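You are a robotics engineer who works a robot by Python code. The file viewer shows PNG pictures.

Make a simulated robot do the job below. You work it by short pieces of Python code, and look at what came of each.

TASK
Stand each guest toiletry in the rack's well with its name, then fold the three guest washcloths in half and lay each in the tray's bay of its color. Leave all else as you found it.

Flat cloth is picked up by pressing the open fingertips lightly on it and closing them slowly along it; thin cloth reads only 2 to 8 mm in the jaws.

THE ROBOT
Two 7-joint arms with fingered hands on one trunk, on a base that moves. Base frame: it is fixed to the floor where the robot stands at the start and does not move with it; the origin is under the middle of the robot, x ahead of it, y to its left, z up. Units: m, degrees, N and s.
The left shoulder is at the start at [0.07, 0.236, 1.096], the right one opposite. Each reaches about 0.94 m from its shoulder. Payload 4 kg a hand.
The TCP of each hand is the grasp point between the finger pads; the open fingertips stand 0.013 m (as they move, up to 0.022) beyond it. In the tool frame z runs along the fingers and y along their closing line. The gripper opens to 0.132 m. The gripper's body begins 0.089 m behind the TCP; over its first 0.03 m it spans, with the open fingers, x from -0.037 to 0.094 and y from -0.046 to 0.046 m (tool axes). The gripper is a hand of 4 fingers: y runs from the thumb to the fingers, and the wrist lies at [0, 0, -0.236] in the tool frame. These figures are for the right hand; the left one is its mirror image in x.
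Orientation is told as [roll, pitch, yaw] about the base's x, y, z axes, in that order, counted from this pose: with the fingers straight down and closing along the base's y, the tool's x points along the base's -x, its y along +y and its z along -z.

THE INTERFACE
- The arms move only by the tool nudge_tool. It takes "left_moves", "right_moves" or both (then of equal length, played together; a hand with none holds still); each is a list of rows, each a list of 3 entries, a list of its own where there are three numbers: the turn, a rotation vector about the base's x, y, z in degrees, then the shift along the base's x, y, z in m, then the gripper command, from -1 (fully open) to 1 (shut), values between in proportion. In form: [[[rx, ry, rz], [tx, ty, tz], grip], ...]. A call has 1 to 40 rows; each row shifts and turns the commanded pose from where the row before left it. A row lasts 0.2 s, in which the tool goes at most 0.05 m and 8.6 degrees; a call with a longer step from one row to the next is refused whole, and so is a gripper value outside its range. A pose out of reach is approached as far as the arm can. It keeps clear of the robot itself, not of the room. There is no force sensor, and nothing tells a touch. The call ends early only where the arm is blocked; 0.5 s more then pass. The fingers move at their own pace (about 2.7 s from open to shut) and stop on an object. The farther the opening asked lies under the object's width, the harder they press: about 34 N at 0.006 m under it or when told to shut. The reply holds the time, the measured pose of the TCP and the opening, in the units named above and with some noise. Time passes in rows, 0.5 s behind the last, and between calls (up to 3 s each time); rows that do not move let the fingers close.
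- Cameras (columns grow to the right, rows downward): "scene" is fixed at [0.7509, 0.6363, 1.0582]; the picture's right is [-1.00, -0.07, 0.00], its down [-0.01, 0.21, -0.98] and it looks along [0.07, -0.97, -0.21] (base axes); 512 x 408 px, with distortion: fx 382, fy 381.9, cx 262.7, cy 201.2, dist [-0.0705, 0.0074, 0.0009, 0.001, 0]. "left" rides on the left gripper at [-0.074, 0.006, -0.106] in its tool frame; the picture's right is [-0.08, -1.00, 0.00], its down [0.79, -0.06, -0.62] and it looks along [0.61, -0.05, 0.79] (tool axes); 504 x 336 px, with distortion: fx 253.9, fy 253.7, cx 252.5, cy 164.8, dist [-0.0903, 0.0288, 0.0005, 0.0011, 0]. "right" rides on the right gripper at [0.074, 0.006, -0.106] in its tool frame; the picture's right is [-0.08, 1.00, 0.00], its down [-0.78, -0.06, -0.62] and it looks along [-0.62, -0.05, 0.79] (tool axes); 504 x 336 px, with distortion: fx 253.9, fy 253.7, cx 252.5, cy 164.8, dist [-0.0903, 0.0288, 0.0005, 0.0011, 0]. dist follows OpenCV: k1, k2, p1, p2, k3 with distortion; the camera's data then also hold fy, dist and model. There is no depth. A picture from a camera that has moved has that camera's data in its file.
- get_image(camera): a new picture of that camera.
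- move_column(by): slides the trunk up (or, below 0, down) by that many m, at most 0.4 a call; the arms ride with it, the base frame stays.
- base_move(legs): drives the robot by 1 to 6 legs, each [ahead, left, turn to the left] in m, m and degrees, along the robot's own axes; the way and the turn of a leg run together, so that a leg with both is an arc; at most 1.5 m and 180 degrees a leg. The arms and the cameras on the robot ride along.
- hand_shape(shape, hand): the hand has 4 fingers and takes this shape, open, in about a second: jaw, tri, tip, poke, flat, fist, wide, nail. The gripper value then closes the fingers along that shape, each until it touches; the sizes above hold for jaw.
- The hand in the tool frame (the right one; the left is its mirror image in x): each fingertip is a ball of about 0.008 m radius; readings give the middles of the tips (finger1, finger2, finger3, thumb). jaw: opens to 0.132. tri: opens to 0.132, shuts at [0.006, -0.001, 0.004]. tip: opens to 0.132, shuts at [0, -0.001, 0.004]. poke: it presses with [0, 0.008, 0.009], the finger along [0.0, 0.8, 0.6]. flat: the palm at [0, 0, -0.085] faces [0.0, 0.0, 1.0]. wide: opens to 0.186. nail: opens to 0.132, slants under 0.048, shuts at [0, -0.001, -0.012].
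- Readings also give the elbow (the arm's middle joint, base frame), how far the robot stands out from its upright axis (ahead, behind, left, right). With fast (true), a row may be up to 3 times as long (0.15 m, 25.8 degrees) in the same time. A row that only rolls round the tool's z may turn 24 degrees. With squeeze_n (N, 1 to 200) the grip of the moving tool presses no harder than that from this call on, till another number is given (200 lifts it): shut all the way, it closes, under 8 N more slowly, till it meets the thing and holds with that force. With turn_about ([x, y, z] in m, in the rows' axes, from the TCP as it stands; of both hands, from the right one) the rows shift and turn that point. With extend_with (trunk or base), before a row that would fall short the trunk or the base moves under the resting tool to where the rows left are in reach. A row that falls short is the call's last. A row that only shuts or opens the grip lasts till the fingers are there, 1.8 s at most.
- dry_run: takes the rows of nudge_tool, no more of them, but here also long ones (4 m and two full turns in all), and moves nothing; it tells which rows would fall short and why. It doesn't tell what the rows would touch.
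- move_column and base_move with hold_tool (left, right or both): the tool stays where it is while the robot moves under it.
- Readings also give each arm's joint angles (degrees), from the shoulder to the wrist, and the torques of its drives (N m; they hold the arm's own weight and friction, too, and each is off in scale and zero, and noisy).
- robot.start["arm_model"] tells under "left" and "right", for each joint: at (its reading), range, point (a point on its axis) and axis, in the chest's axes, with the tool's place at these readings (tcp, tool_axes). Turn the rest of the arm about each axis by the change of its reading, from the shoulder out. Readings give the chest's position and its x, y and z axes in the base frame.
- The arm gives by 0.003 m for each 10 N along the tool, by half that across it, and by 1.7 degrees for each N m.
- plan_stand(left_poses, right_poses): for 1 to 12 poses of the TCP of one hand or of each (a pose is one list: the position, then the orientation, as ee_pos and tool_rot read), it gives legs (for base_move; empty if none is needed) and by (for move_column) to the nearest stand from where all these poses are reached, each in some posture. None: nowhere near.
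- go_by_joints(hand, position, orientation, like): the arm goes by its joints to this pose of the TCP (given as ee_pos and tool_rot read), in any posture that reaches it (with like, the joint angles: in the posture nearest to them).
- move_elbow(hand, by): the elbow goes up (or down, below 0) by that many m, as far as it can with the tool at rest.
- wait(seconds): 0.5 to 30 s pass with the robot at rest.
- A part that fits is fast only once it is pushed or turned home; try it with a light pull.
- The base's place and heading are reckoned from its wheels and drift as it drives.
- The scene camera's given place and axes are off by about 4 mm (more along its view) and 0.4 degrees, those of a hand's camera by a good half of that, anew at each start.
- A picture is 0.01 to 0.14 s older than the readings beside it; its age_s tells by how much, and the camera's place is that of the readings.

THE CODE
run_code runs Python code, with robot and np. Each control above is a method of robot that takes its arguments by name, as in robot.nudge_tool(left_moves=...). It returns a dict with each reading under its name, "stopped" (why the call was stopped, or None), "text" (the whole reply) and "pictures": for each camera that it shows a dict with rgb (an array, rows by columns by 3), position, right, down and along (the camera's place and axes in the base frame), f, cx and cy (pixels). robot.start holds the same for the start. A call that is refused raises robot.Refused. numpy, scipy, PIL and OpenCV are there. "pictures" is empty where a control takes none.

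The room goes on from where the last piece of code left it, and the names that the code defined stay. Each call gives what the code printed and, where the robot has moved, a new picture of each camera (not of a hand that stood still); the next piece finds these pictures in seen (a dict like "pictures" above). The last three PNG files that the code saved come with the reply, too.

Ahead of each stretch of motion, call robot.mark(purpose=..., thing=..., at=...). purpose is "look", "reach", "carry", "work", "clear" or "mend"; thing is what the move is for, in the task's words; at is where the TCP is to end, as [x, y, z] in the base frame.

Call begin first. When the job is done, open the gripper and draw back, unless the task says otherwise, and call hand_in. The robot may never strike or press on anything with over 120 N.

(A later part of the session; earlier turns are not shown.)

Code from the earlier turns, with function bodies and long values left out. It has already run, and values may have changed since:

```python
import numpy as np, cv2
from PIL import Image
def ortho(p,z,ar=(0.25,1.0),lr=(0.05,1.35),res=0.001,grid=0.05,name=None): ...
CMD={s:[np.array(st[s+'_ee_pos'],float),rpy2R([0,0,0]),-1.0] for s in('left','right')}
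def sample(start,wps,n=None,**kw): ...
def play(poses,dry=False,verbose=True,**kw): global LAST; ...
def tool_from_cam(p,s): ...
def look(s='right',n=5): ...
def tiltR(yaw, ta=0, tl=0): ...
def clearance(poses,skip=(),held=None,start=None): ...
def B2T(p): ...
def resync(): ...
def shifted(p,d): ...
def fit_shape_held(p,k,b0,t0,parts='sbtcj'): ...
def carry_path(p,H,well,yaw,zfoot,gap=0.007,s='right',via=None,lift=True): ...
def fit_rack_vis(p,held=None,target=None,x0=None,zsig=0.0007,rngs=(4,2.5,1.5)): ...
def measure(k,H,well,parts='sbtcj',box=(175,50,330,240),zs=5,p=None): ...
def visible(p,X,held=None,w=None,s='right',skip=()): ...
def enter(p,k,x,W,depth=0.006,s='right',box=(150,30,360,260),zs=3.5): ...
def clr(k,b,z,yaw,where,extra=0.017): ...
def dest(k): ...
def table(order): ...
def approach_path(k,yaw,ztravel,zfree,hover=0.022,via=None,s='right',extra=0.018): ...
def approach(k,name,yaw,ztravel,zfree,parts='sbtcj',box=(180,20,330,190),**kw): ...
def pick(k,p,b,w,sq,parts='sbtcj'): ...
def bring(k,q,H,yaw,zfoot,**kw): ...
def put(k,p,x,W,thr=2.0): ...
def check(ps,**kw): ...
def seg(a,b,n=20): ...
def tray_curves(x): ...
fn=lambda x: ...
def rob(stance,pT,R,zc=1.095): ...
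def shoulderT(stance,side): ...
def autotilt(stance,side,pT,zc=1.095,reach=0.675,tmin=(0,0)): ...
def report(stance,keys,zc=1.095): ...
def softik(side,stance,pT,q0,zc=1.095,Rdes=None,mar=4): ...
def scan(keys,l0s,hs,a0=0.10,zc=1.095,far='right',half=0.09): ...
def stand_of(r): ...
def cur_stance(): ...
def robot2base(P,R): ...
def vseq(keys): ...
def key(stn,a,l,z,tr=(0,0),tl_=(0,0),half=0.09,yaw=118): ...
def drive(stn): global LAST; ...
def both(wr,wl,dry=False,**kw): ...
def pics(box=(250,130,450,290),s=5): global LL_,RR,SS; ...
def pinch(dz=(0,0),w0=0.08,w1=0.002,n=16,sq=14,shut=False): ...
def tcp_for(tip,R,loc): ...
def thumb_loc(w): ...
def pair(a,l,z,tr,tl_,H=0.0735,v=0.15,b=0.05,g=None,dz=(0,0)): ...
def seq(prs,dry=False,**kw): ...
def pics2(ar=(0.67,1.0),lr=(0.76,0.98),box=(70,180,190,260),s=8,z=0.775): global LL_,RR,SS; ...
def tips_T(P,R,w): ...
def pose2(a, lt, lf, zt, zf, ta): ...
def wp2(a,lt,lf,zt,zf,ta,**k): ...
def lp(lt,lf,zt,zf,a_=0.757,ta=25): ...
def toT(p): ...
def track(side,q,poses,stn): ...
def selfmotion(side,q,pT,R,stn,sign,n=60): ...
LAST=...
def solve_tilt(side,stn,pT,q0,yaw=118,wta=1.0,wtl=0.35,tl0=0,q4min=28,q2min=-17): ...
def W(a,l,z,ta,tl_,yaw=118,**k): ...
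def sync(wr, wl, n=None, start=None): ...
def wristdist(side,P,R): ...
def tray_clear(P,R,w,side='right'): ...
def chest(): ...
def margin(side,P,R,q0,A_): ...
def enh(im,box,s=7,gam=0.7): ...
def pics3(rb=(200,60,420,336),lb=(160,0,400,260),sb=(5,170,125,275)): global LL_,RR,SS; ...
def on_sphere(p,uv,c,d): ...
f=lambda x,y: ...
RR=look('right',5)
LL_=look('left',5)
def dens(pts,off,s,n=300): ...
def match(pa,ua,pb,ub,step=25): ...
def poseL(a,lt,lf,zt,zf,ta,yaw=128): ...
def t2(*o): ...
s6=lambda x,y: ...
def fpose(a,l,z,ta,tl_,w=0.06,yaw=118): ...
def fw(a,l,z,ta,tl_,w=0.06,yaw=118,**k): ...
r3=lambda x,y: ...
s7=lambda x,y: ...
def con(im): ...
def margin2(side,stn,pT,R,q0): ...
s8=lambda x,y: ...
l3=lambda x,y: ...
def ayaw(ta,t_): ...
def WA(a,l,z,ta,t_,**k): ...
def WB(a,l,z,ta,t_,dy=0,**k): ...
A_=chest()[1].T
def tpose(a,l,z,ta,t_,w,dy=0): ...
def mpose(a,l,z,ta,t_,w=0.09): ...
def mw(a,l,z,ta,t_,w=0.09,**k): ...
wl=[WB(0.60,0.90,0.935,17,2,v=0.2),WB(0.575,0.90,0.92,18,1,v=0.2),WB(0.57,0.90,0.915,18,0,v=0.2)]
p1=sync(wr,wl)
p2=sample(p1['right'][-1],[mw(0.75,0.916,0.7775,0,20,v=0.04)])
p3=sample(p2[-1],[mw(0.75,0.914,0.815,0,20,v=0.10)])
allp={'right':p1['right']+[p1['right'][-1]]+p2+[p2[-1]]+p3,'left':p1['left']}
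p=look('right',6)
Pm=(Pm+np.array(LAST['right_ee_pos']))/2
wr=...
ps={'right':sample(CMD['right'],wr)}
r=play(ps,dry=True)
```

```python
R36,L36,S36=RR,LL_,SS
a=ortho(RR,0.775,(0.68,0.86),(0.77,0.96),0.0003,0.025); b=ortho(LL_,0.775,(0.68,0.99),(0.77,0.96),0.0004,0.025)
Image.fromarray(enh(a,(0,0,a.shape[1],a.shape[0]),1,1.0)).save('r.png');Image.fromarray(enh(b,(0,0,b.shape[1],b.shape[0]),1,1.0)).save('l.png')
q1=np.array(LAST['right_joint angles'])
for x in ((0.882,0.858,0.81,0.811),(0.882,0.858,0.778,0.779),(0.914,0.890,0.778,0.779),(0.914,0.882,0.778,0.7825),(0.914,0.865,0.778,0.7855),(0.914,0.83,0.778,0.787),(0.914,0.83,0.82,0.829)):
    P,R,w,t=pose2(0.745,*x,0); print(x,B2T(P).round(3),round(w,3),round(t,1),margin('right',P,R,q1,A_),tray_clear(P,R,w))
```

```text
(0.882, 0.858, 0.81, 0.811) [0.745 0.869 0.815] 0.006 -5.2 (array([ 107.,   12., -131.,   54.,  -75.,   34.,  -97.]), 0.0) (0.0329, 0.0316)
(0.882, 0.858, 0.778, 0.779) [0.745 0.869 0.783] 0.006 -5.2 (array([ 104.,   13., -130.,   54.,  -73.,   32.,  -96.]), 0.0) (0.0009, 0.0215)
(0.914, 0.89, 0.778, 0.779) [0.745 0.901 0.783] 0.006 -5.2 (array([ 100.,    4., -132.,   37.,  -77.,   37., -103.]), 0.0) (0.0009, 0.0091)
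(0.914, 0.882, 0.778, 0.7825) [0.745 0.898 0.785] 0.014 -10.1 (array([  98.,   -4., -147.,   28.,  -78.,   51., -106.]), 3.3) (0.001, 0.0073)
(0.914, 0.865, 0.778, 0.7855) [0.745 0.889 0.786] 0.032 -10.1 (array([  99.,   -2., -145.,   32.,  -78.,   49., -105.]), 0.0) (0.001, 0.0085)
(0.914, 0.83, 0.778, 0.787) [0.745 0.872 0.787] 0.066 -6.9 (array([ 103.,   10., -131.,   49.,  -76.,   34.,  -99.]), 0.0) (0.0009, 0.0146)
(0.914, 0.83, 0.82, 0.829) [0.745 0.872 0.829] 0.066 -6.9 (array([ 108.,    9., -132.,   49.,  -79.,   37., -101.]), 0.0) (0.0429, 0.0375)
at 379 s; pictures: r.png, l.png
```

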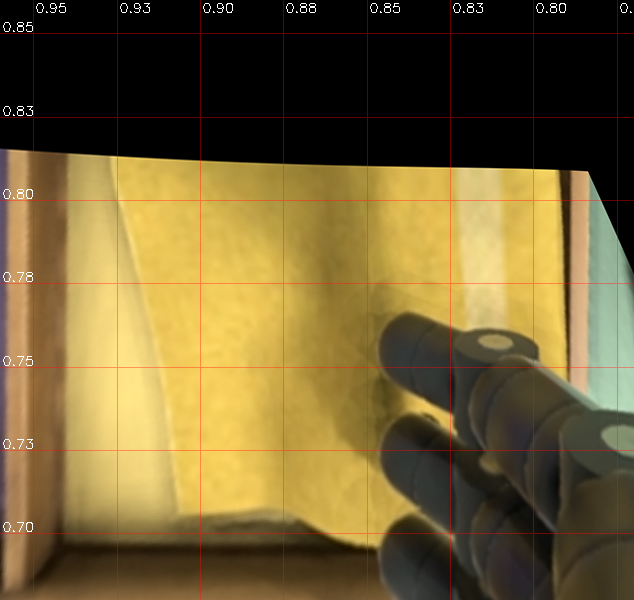

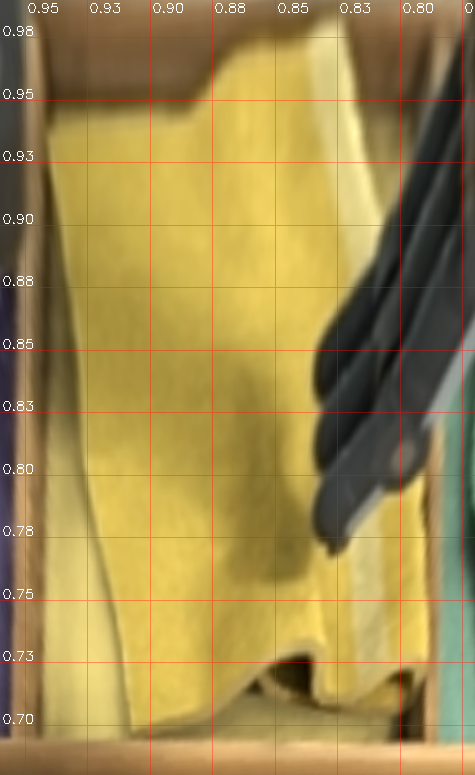

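```python
p=look('right',6); Pm,Rm=tool_from_cam(p,'right'); CMD['right'][0]=(Pm+np.array(LAST['right_ee_pos']))/2+[0,0,0.0005]
a0=0.745
w1=[wp2(a0,0.879,0.845,0.822,0.820,0,v=0.08),wp2(a0,0.878,0.854,0.80,0.801,0,v=0.05),wp2(a0,0.878,0.854,0.7775,0.7785,0,v=0.03)]
w1[0]['g']=w1[1]['g']
# close early, while still high
p1=sample(CMD['right'],w1,n=13)
p2=sample(p1[-1],[wp2(a0,0.906,0.882,0.7775,0.7785,0,v=0.04)])
keys=np.array([(0.882,0.7785),(0.874,0.7805),(0.86,0.783),(0.84,0.7855),(0.825,0.787)])
p3=[lp(0.906,lf,0.7775,np.interp(-lf,-keys[:,0],keys[:,1]),a0,0) for lf in np.linspace(0.882,0.825,11)[1:]]
Pe,Re,ge=p3[-1]
p4=sample(p3[-1],[dict(p=Pe+[0,0,0.03],R=Re,v=0.08),dict(p=Pe+[0,0,0.075],R=tiltR(118,2,5),v=0.15)])
allp={'right':p1+[p1[-1]]+p2+p3+p4}
q1=np.array(LAST['right_joint angles']); Q=[]
for a in allp['right']:
    q1,e1=margin('right',a[0],a[1],q1,A_); w=(1-a[2])*0.066; Q.append([q1[3],q1[2],q1[1],e1,*tray_clear(a[0],a[1],w)])
Q=np.array(Q); print(len(Q),Q.min(0),Q.max(0))
for a in p1: print(B2T(a[0]).round(3),round((1-a[2])*0.066,3))
r=play(allp,dry=True)
```

```text
34 [  36.     -132.        3.        0.        0.0004    0.0141] [  81.     -126.       34.        0.        0.076     0.0658]
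[0.75  0.882 0.839] 0.006
[0.748 0.876 0.834] 0.006
[0.747 0.869 0.83 ] 0.006
[0.746 0.865 0.826] 0.006
[0.745 0.863 0.82 ] 0.006
[0.745 0.864 0.813] 0.006
[0.745 0.865 0.807] 0.006
[0.745 0.865 0.802] 0.006
[0.745 0.865 0.798] 0.006
[0.745 0.865 0.794] 0.006
[0.745 0.865 0.79 ] 0.006
[0.745 0.865 0.786] 0.006
[0.745 0.865 0.782] 0.006
34 rows: every row is in reach
right fingertips at the last pose, as now bent (base frame): [[1.079, -0.298, 0.853], [1.068, -0.277, 0.852], [1.057, -0.257, 0.851], [1.162, -0.227, 0.864]]
at 379 s; pictures: scene
```

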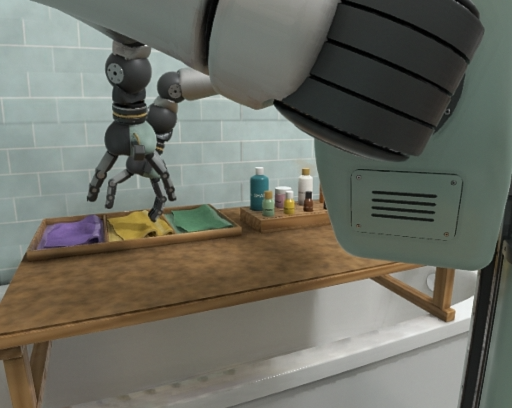

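```python
wa=[wp2(a0,0.879,0.855,0.812,0.813,0,v=0.05)]
pa=sample(CMD['right'],wa,n=9)
pb=sample(pa[-1],[wp2(a0,0.878,0.854,0.7775,0.7785,0,v=0.04)])
allp={'right':pa+pb+[pb[-1]]+p2+p3+p4}
robot.mark(purpose='mend',thing='yellow washcloth',at=[float(x) for x in p3[-1][0]])
r=play(allp,dry=True)
if 'fall short' not in r['text']:
    play(allp)
    pics3(rb=(60,0,440,336),lb=(80,0,480,336),sb=(80,195,200,260))
    Image.fromarray(enh(RR['rgb'],(60,0,444,336),3)).save('r.png');Image.fromarray(enh(LL_['rgb'],(150,100,350,260),6,1.0)).save('l.png');Image.fromarray(enh(SS['rgb'],(80,195,200,260),10,1.0)).save('s.png')
```

```text
35 rows: every row is in reach
right fingertips at the last pose, as now bent (base frame): [[1.079, -0.298, 0.852], [1.068, -0.278, 0.852], [1.057, -0.257, 0.851], [1.162, -0.227, 0.863]]
t 386.3 stopped None
right pos [ 1.113  -0.2521  0.8615] T [0.7422 0.8653 0.8615] rot [-5.3, 2.2, 118.2] w 0.0625 err [-0.0012  0.0026 -0.0002] 
  q [115.6, 25.9, -123.8, 74.6, -69.1, 25.3, -88.1] tau [22.27, -0.77, 5.76, -4.15, 0.33, 0.0, -0.02] elbow [0.7926, -0.2939, 1.2171] 
  tips [[0.0226, 0.0392, 0.0049], [-0.0003, 0.0389, 0.0045], [-0.0229, 0.0389, 0.0052], [0.0003, -0.0405, 0.0036]]
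right [0.7439 0.8644 0.8637]
left [0.5719 0.8971 0.9146]
at 386 s; pictures: scene, right, r.png, l.png, s.png
```

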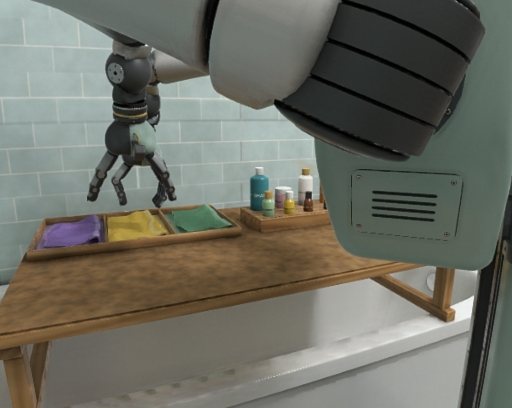

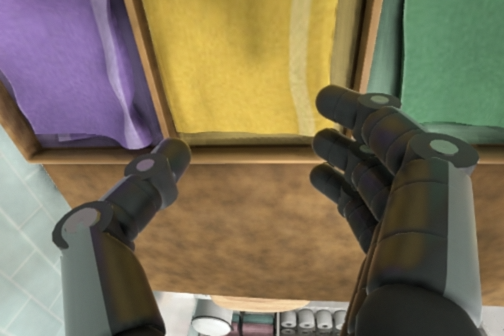

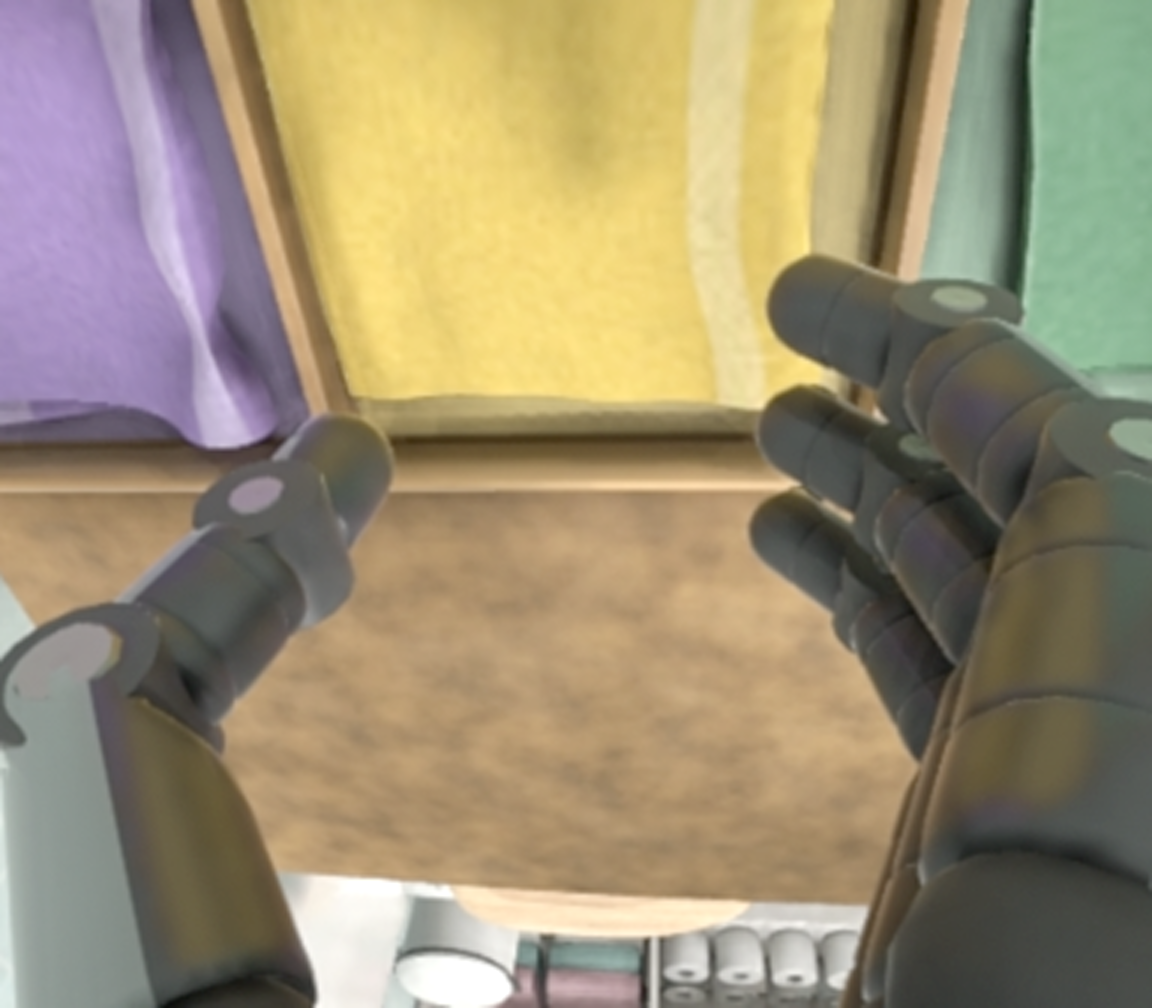

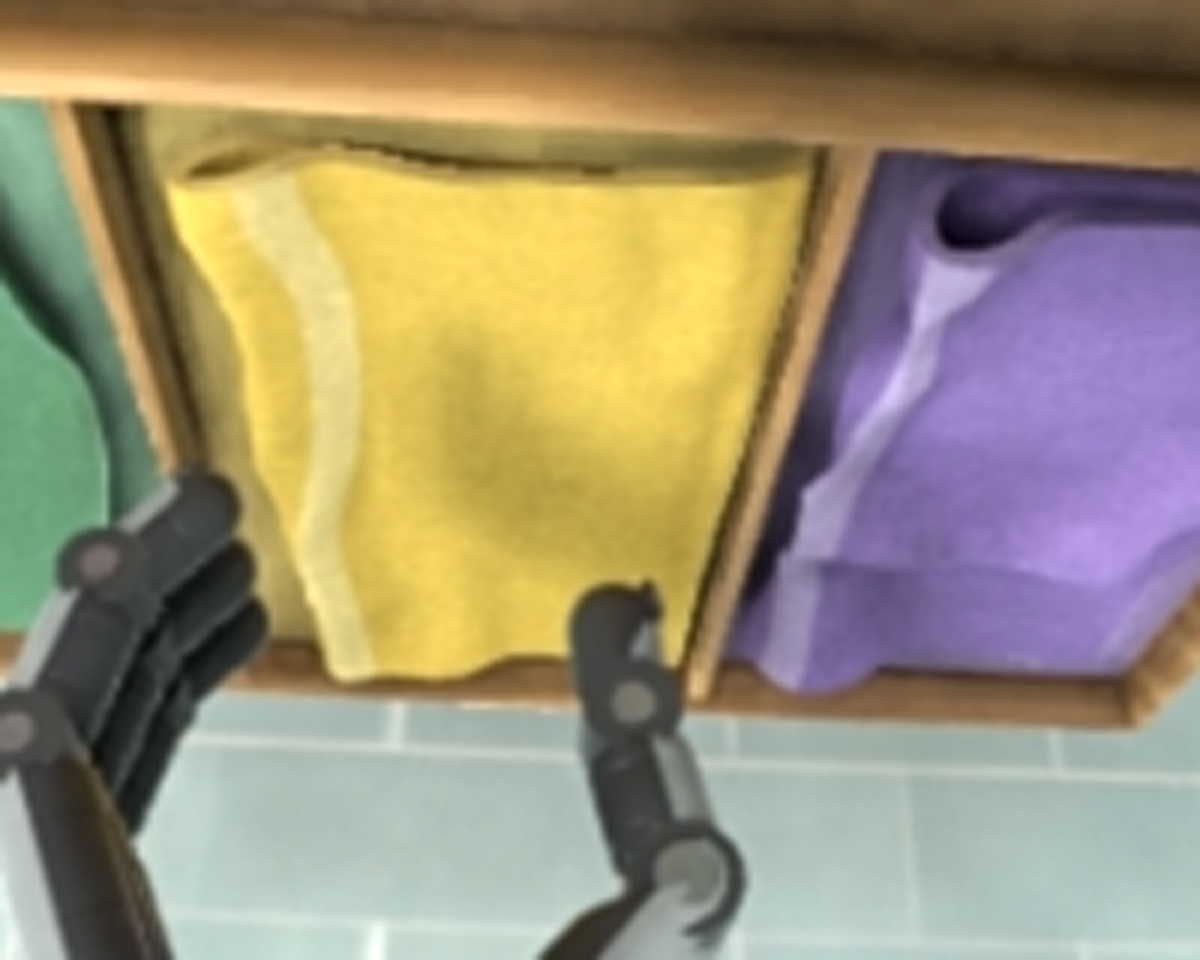

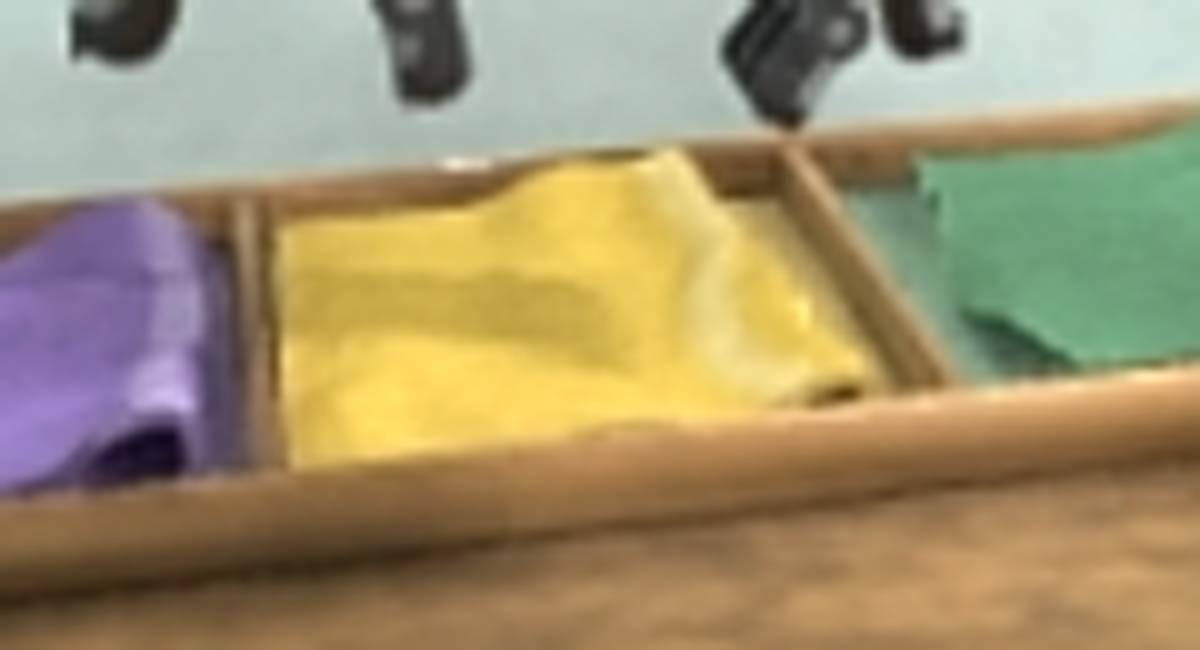

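```python
R37,L37,S37=RR,LL_,SS
a=ortho(RR,0.775,(0.68,0.86),(0.77,0.96),0.00025,0.01); b=ortho(LL_,0.775,(0.68,0.99),(0.77,0.96),0.0004,0.025)
Image.fromarray(enh(a,(0,0,a.shape[1],a.shape[0]),1,1.0)).save('r.png');Image.fromarray(enh(b,(0,0,b.shape[1],b.shape[0]),1,1.0)).save('l.png')
c=ortho(RR,0.775,(0.68,0.86),(0.77,0.96),0.00025,0).astype(float)[:,:,:2].mean(2); c=cv2.GaussianBlur(c,(0,0),3); m=np.median(c[100:500,100:500]); Image.fromarray(np.clip((c-m)*8+128,0,255).astype(np.uint8)).save('s.png')
```

```text
at 386 s; pictures: r.png, l.png, s.png
```

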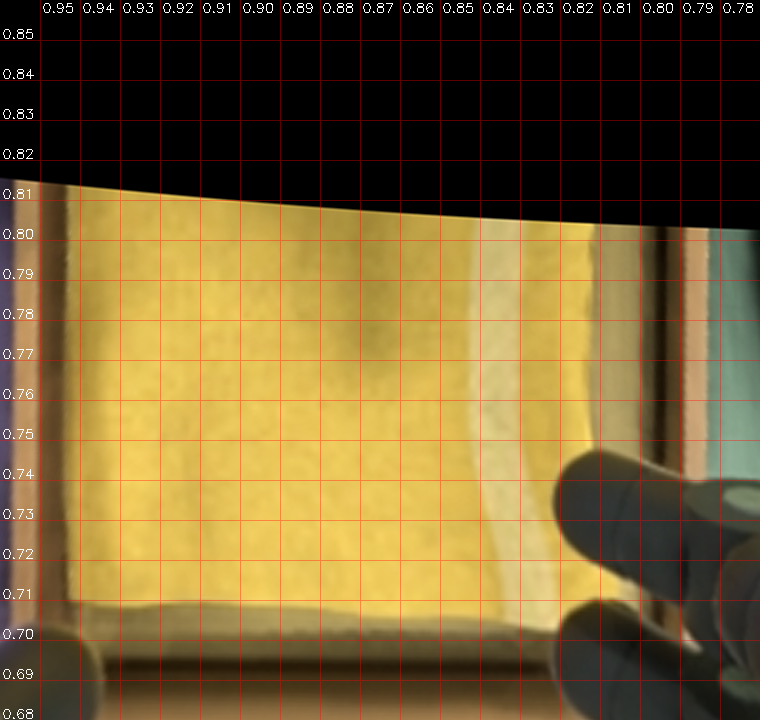

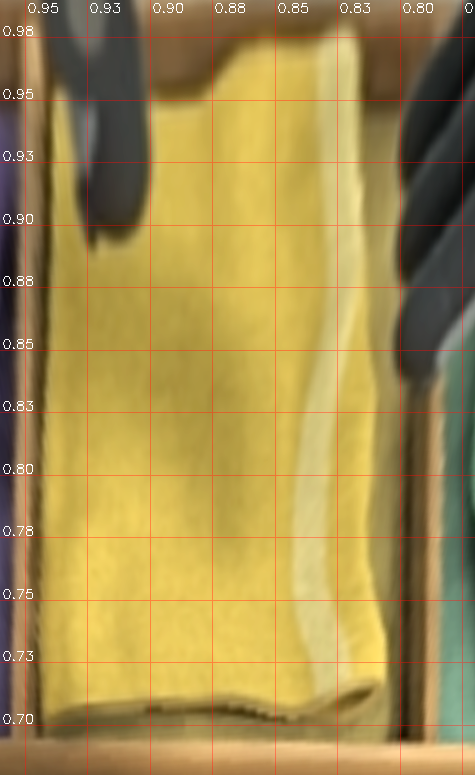

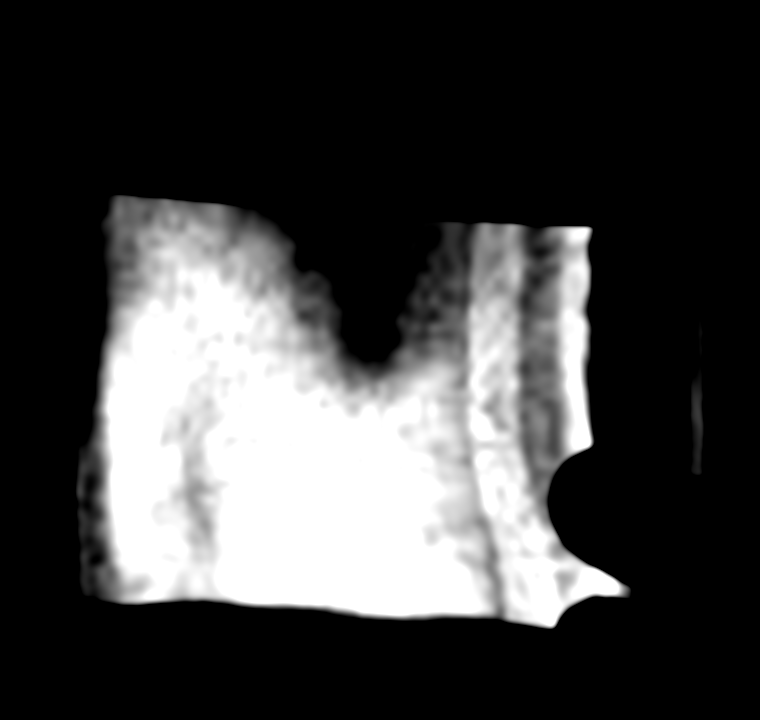

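```python
wr=[W(0.72,0.845,0.92,3,5,118,v=0.18,g=-1.0),W(0.60,0.74,0.99,8,5,118,v=0.2)]
wl=[W(0.54,0.90,0.945,16,0,117,v=0.2),W(0.43,0.90,0.99,10,0,117,v=0.2)]
ps=sync(wr,wl)
print(clearance(ps['right']))
robot.mark(purpose='clear',thing='yellow washcloth',at=[float(x) for x in ps['right'][-1][0]])
r=play(ps,dry=True)
if 'fall short' not in r['text']:
    play(ps)
    pics3()
    Image.fromarray(enh(RR['rgb'],(0,0,504,336),2,1.0)).save('r.png');Image.fromarray(enh(LL_['rgb'],(0,0,504,336),3,1.0)).save('l.png');Image.fromarray(enh(SS['rgb'],(10,150,350,290),5,1.0)).save('s.png')
```

```text
{}
9 rows: every row is in reach
left fingertips at the last pose, as now bent (base frame): [[0.919, 0.024, 0.981], [0.93, 0.004, 0.985], [0.94, -0.016, 0.989], [1.063, 0.072, 0.987]]
right fingertips at the last pose, as now bent (base frame): [[0.913, -0.222, 0.984], [0.902, -0.202, 0.981], [0.892, -0.182, 0.978], [0.972, -0.164, 0.99]]
t 388.6 stopped None
right pos [ 0.9371 -0.1825  0.9901] T [0.5981 0.7426 0.9901] rot [-5.2, 8.2, 117.7] w 0.1311 err [0.0015 0.0029 0.0001] 
  q [146.8, 39.3, -122.6, 121.5, -73.7, 29.3, -60.8] tau [13.31, -2.83, 5.18, -5.14, -0.02, -0.25, 0.09] elbow [0.6493, -0.3242, 1.3254] 
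  tips [[0.0234, 0.0743, 0.0052], [0.0001, 0.0734, 0.0051], [-0.0234, 0.0745, 0.0052], [0.0001, -0.0755, 0.0032]]
left pos [0.9969 0.0367 0.9913] T [0.4327 0.8983 0.9913] rot [-0.4, 9.8, 117.0] w 0.1317 err [-0.0002 -0.0031  0.0013] 
  q [131.6, 20.7, -101.6, 112.2, -70.8, 29.3, 50.5] tau [15.42, 1.62, 4.78, -5.94, 0.06, -0.27, 0.34] elbow [0.9669, 0.3786, 1.3151] 
  tips [[-0.0234, 0.0739, 0.0046], [0.0005, 0.0742, 0.0044], [0.023, 0.0748, 0.0046], [0.0004, -0.0761, 0.0042]]
right [0.5989 0.7418 0.9903]
left [0.4333 0.8983 0.9897]
at 389 s; pictures: scene, right, left, r.png, l.png, s.png
```

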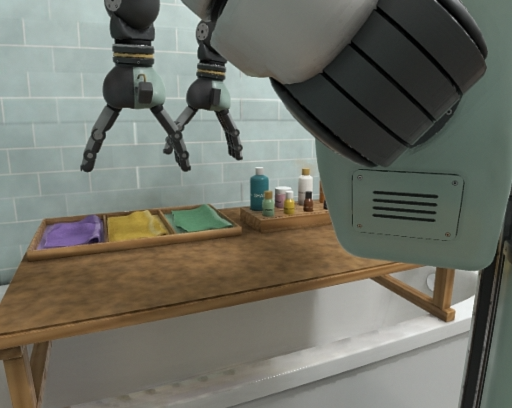

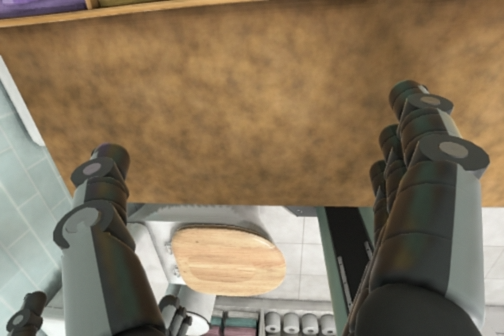

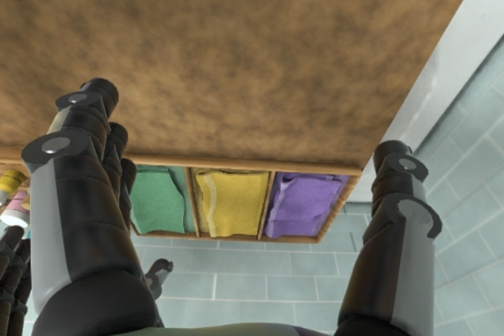

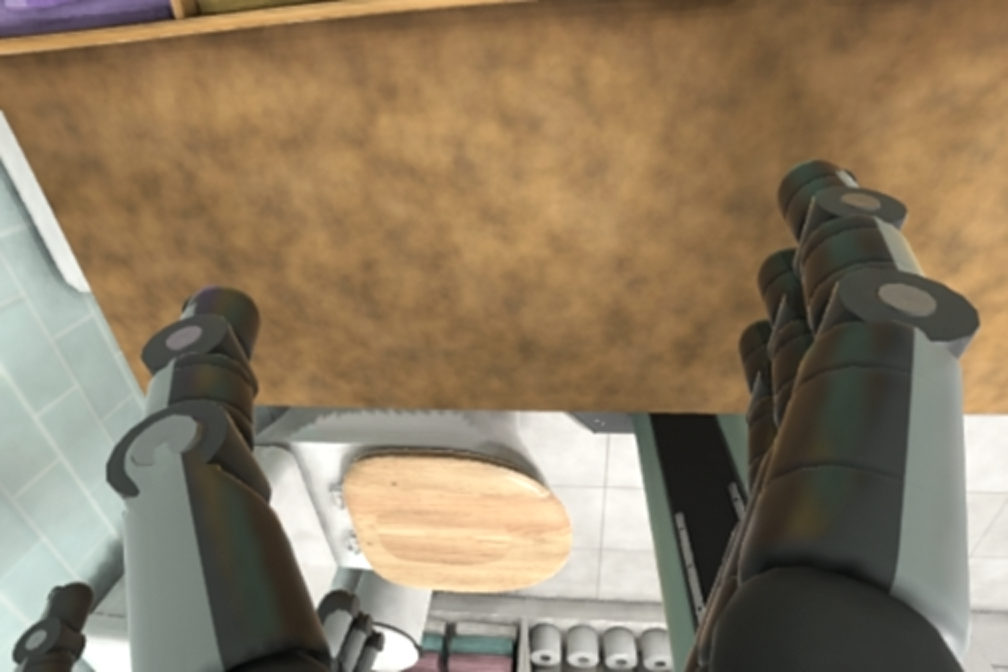

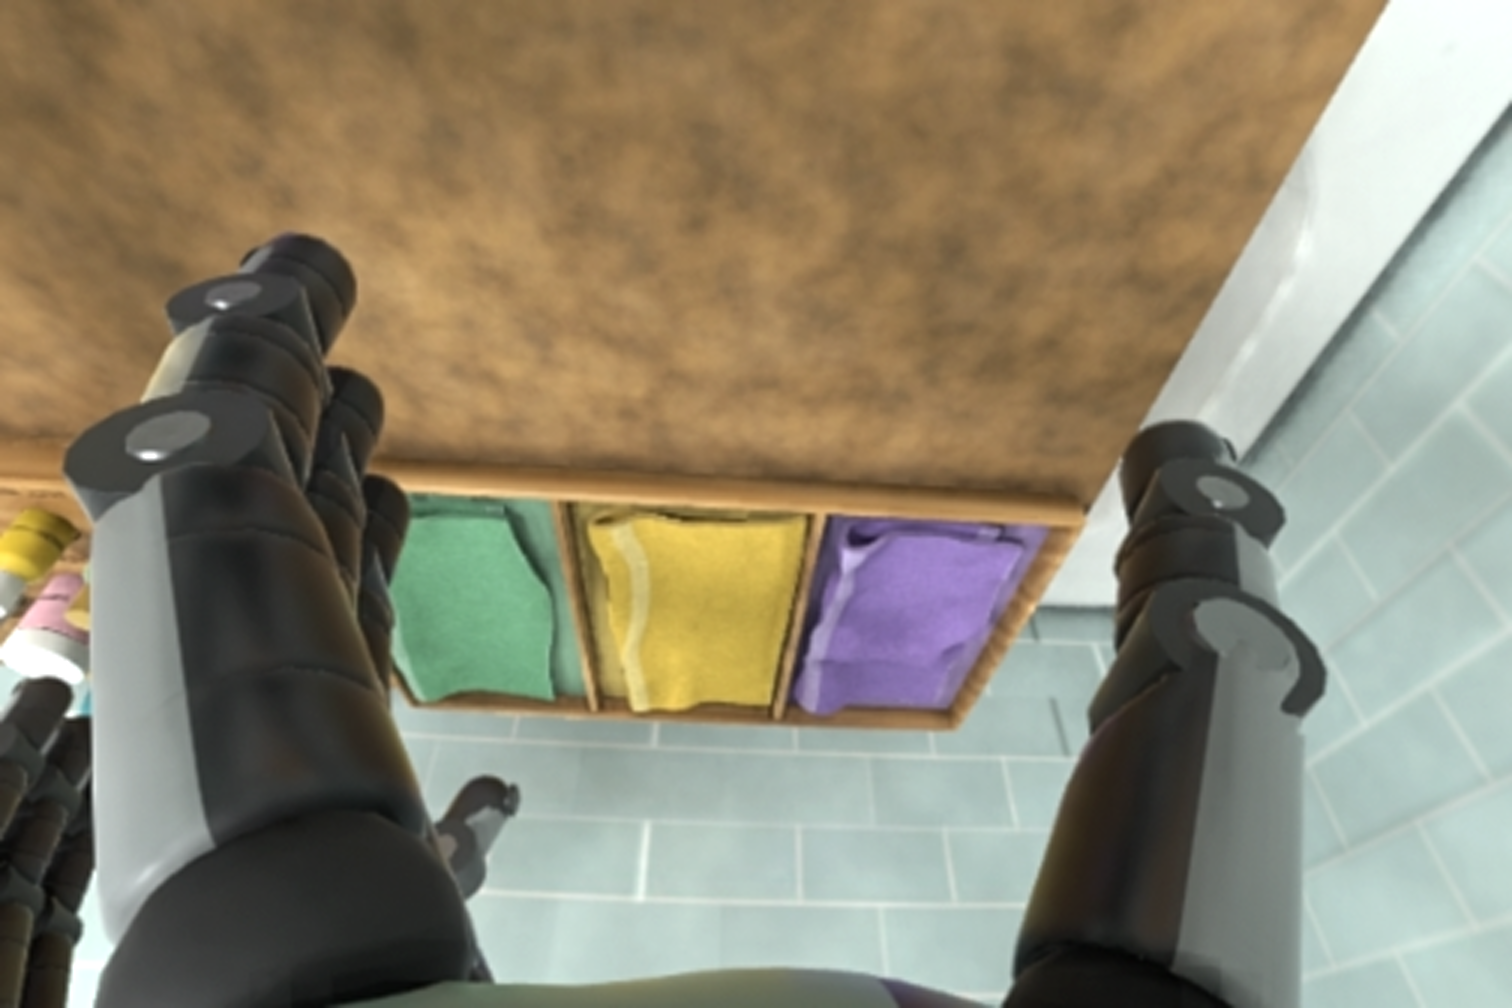

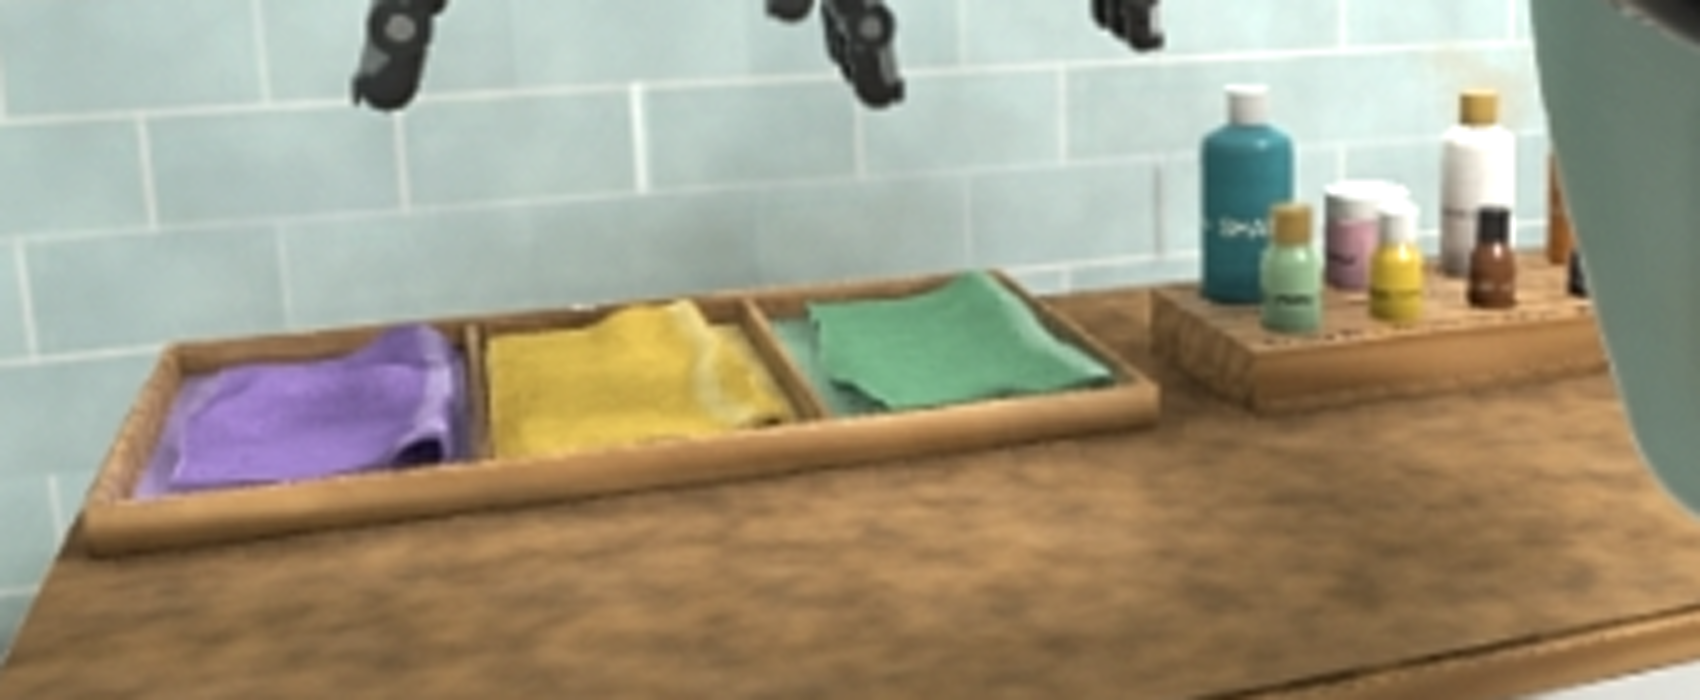

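Request:
hand_in()

```text
Handed in.
```

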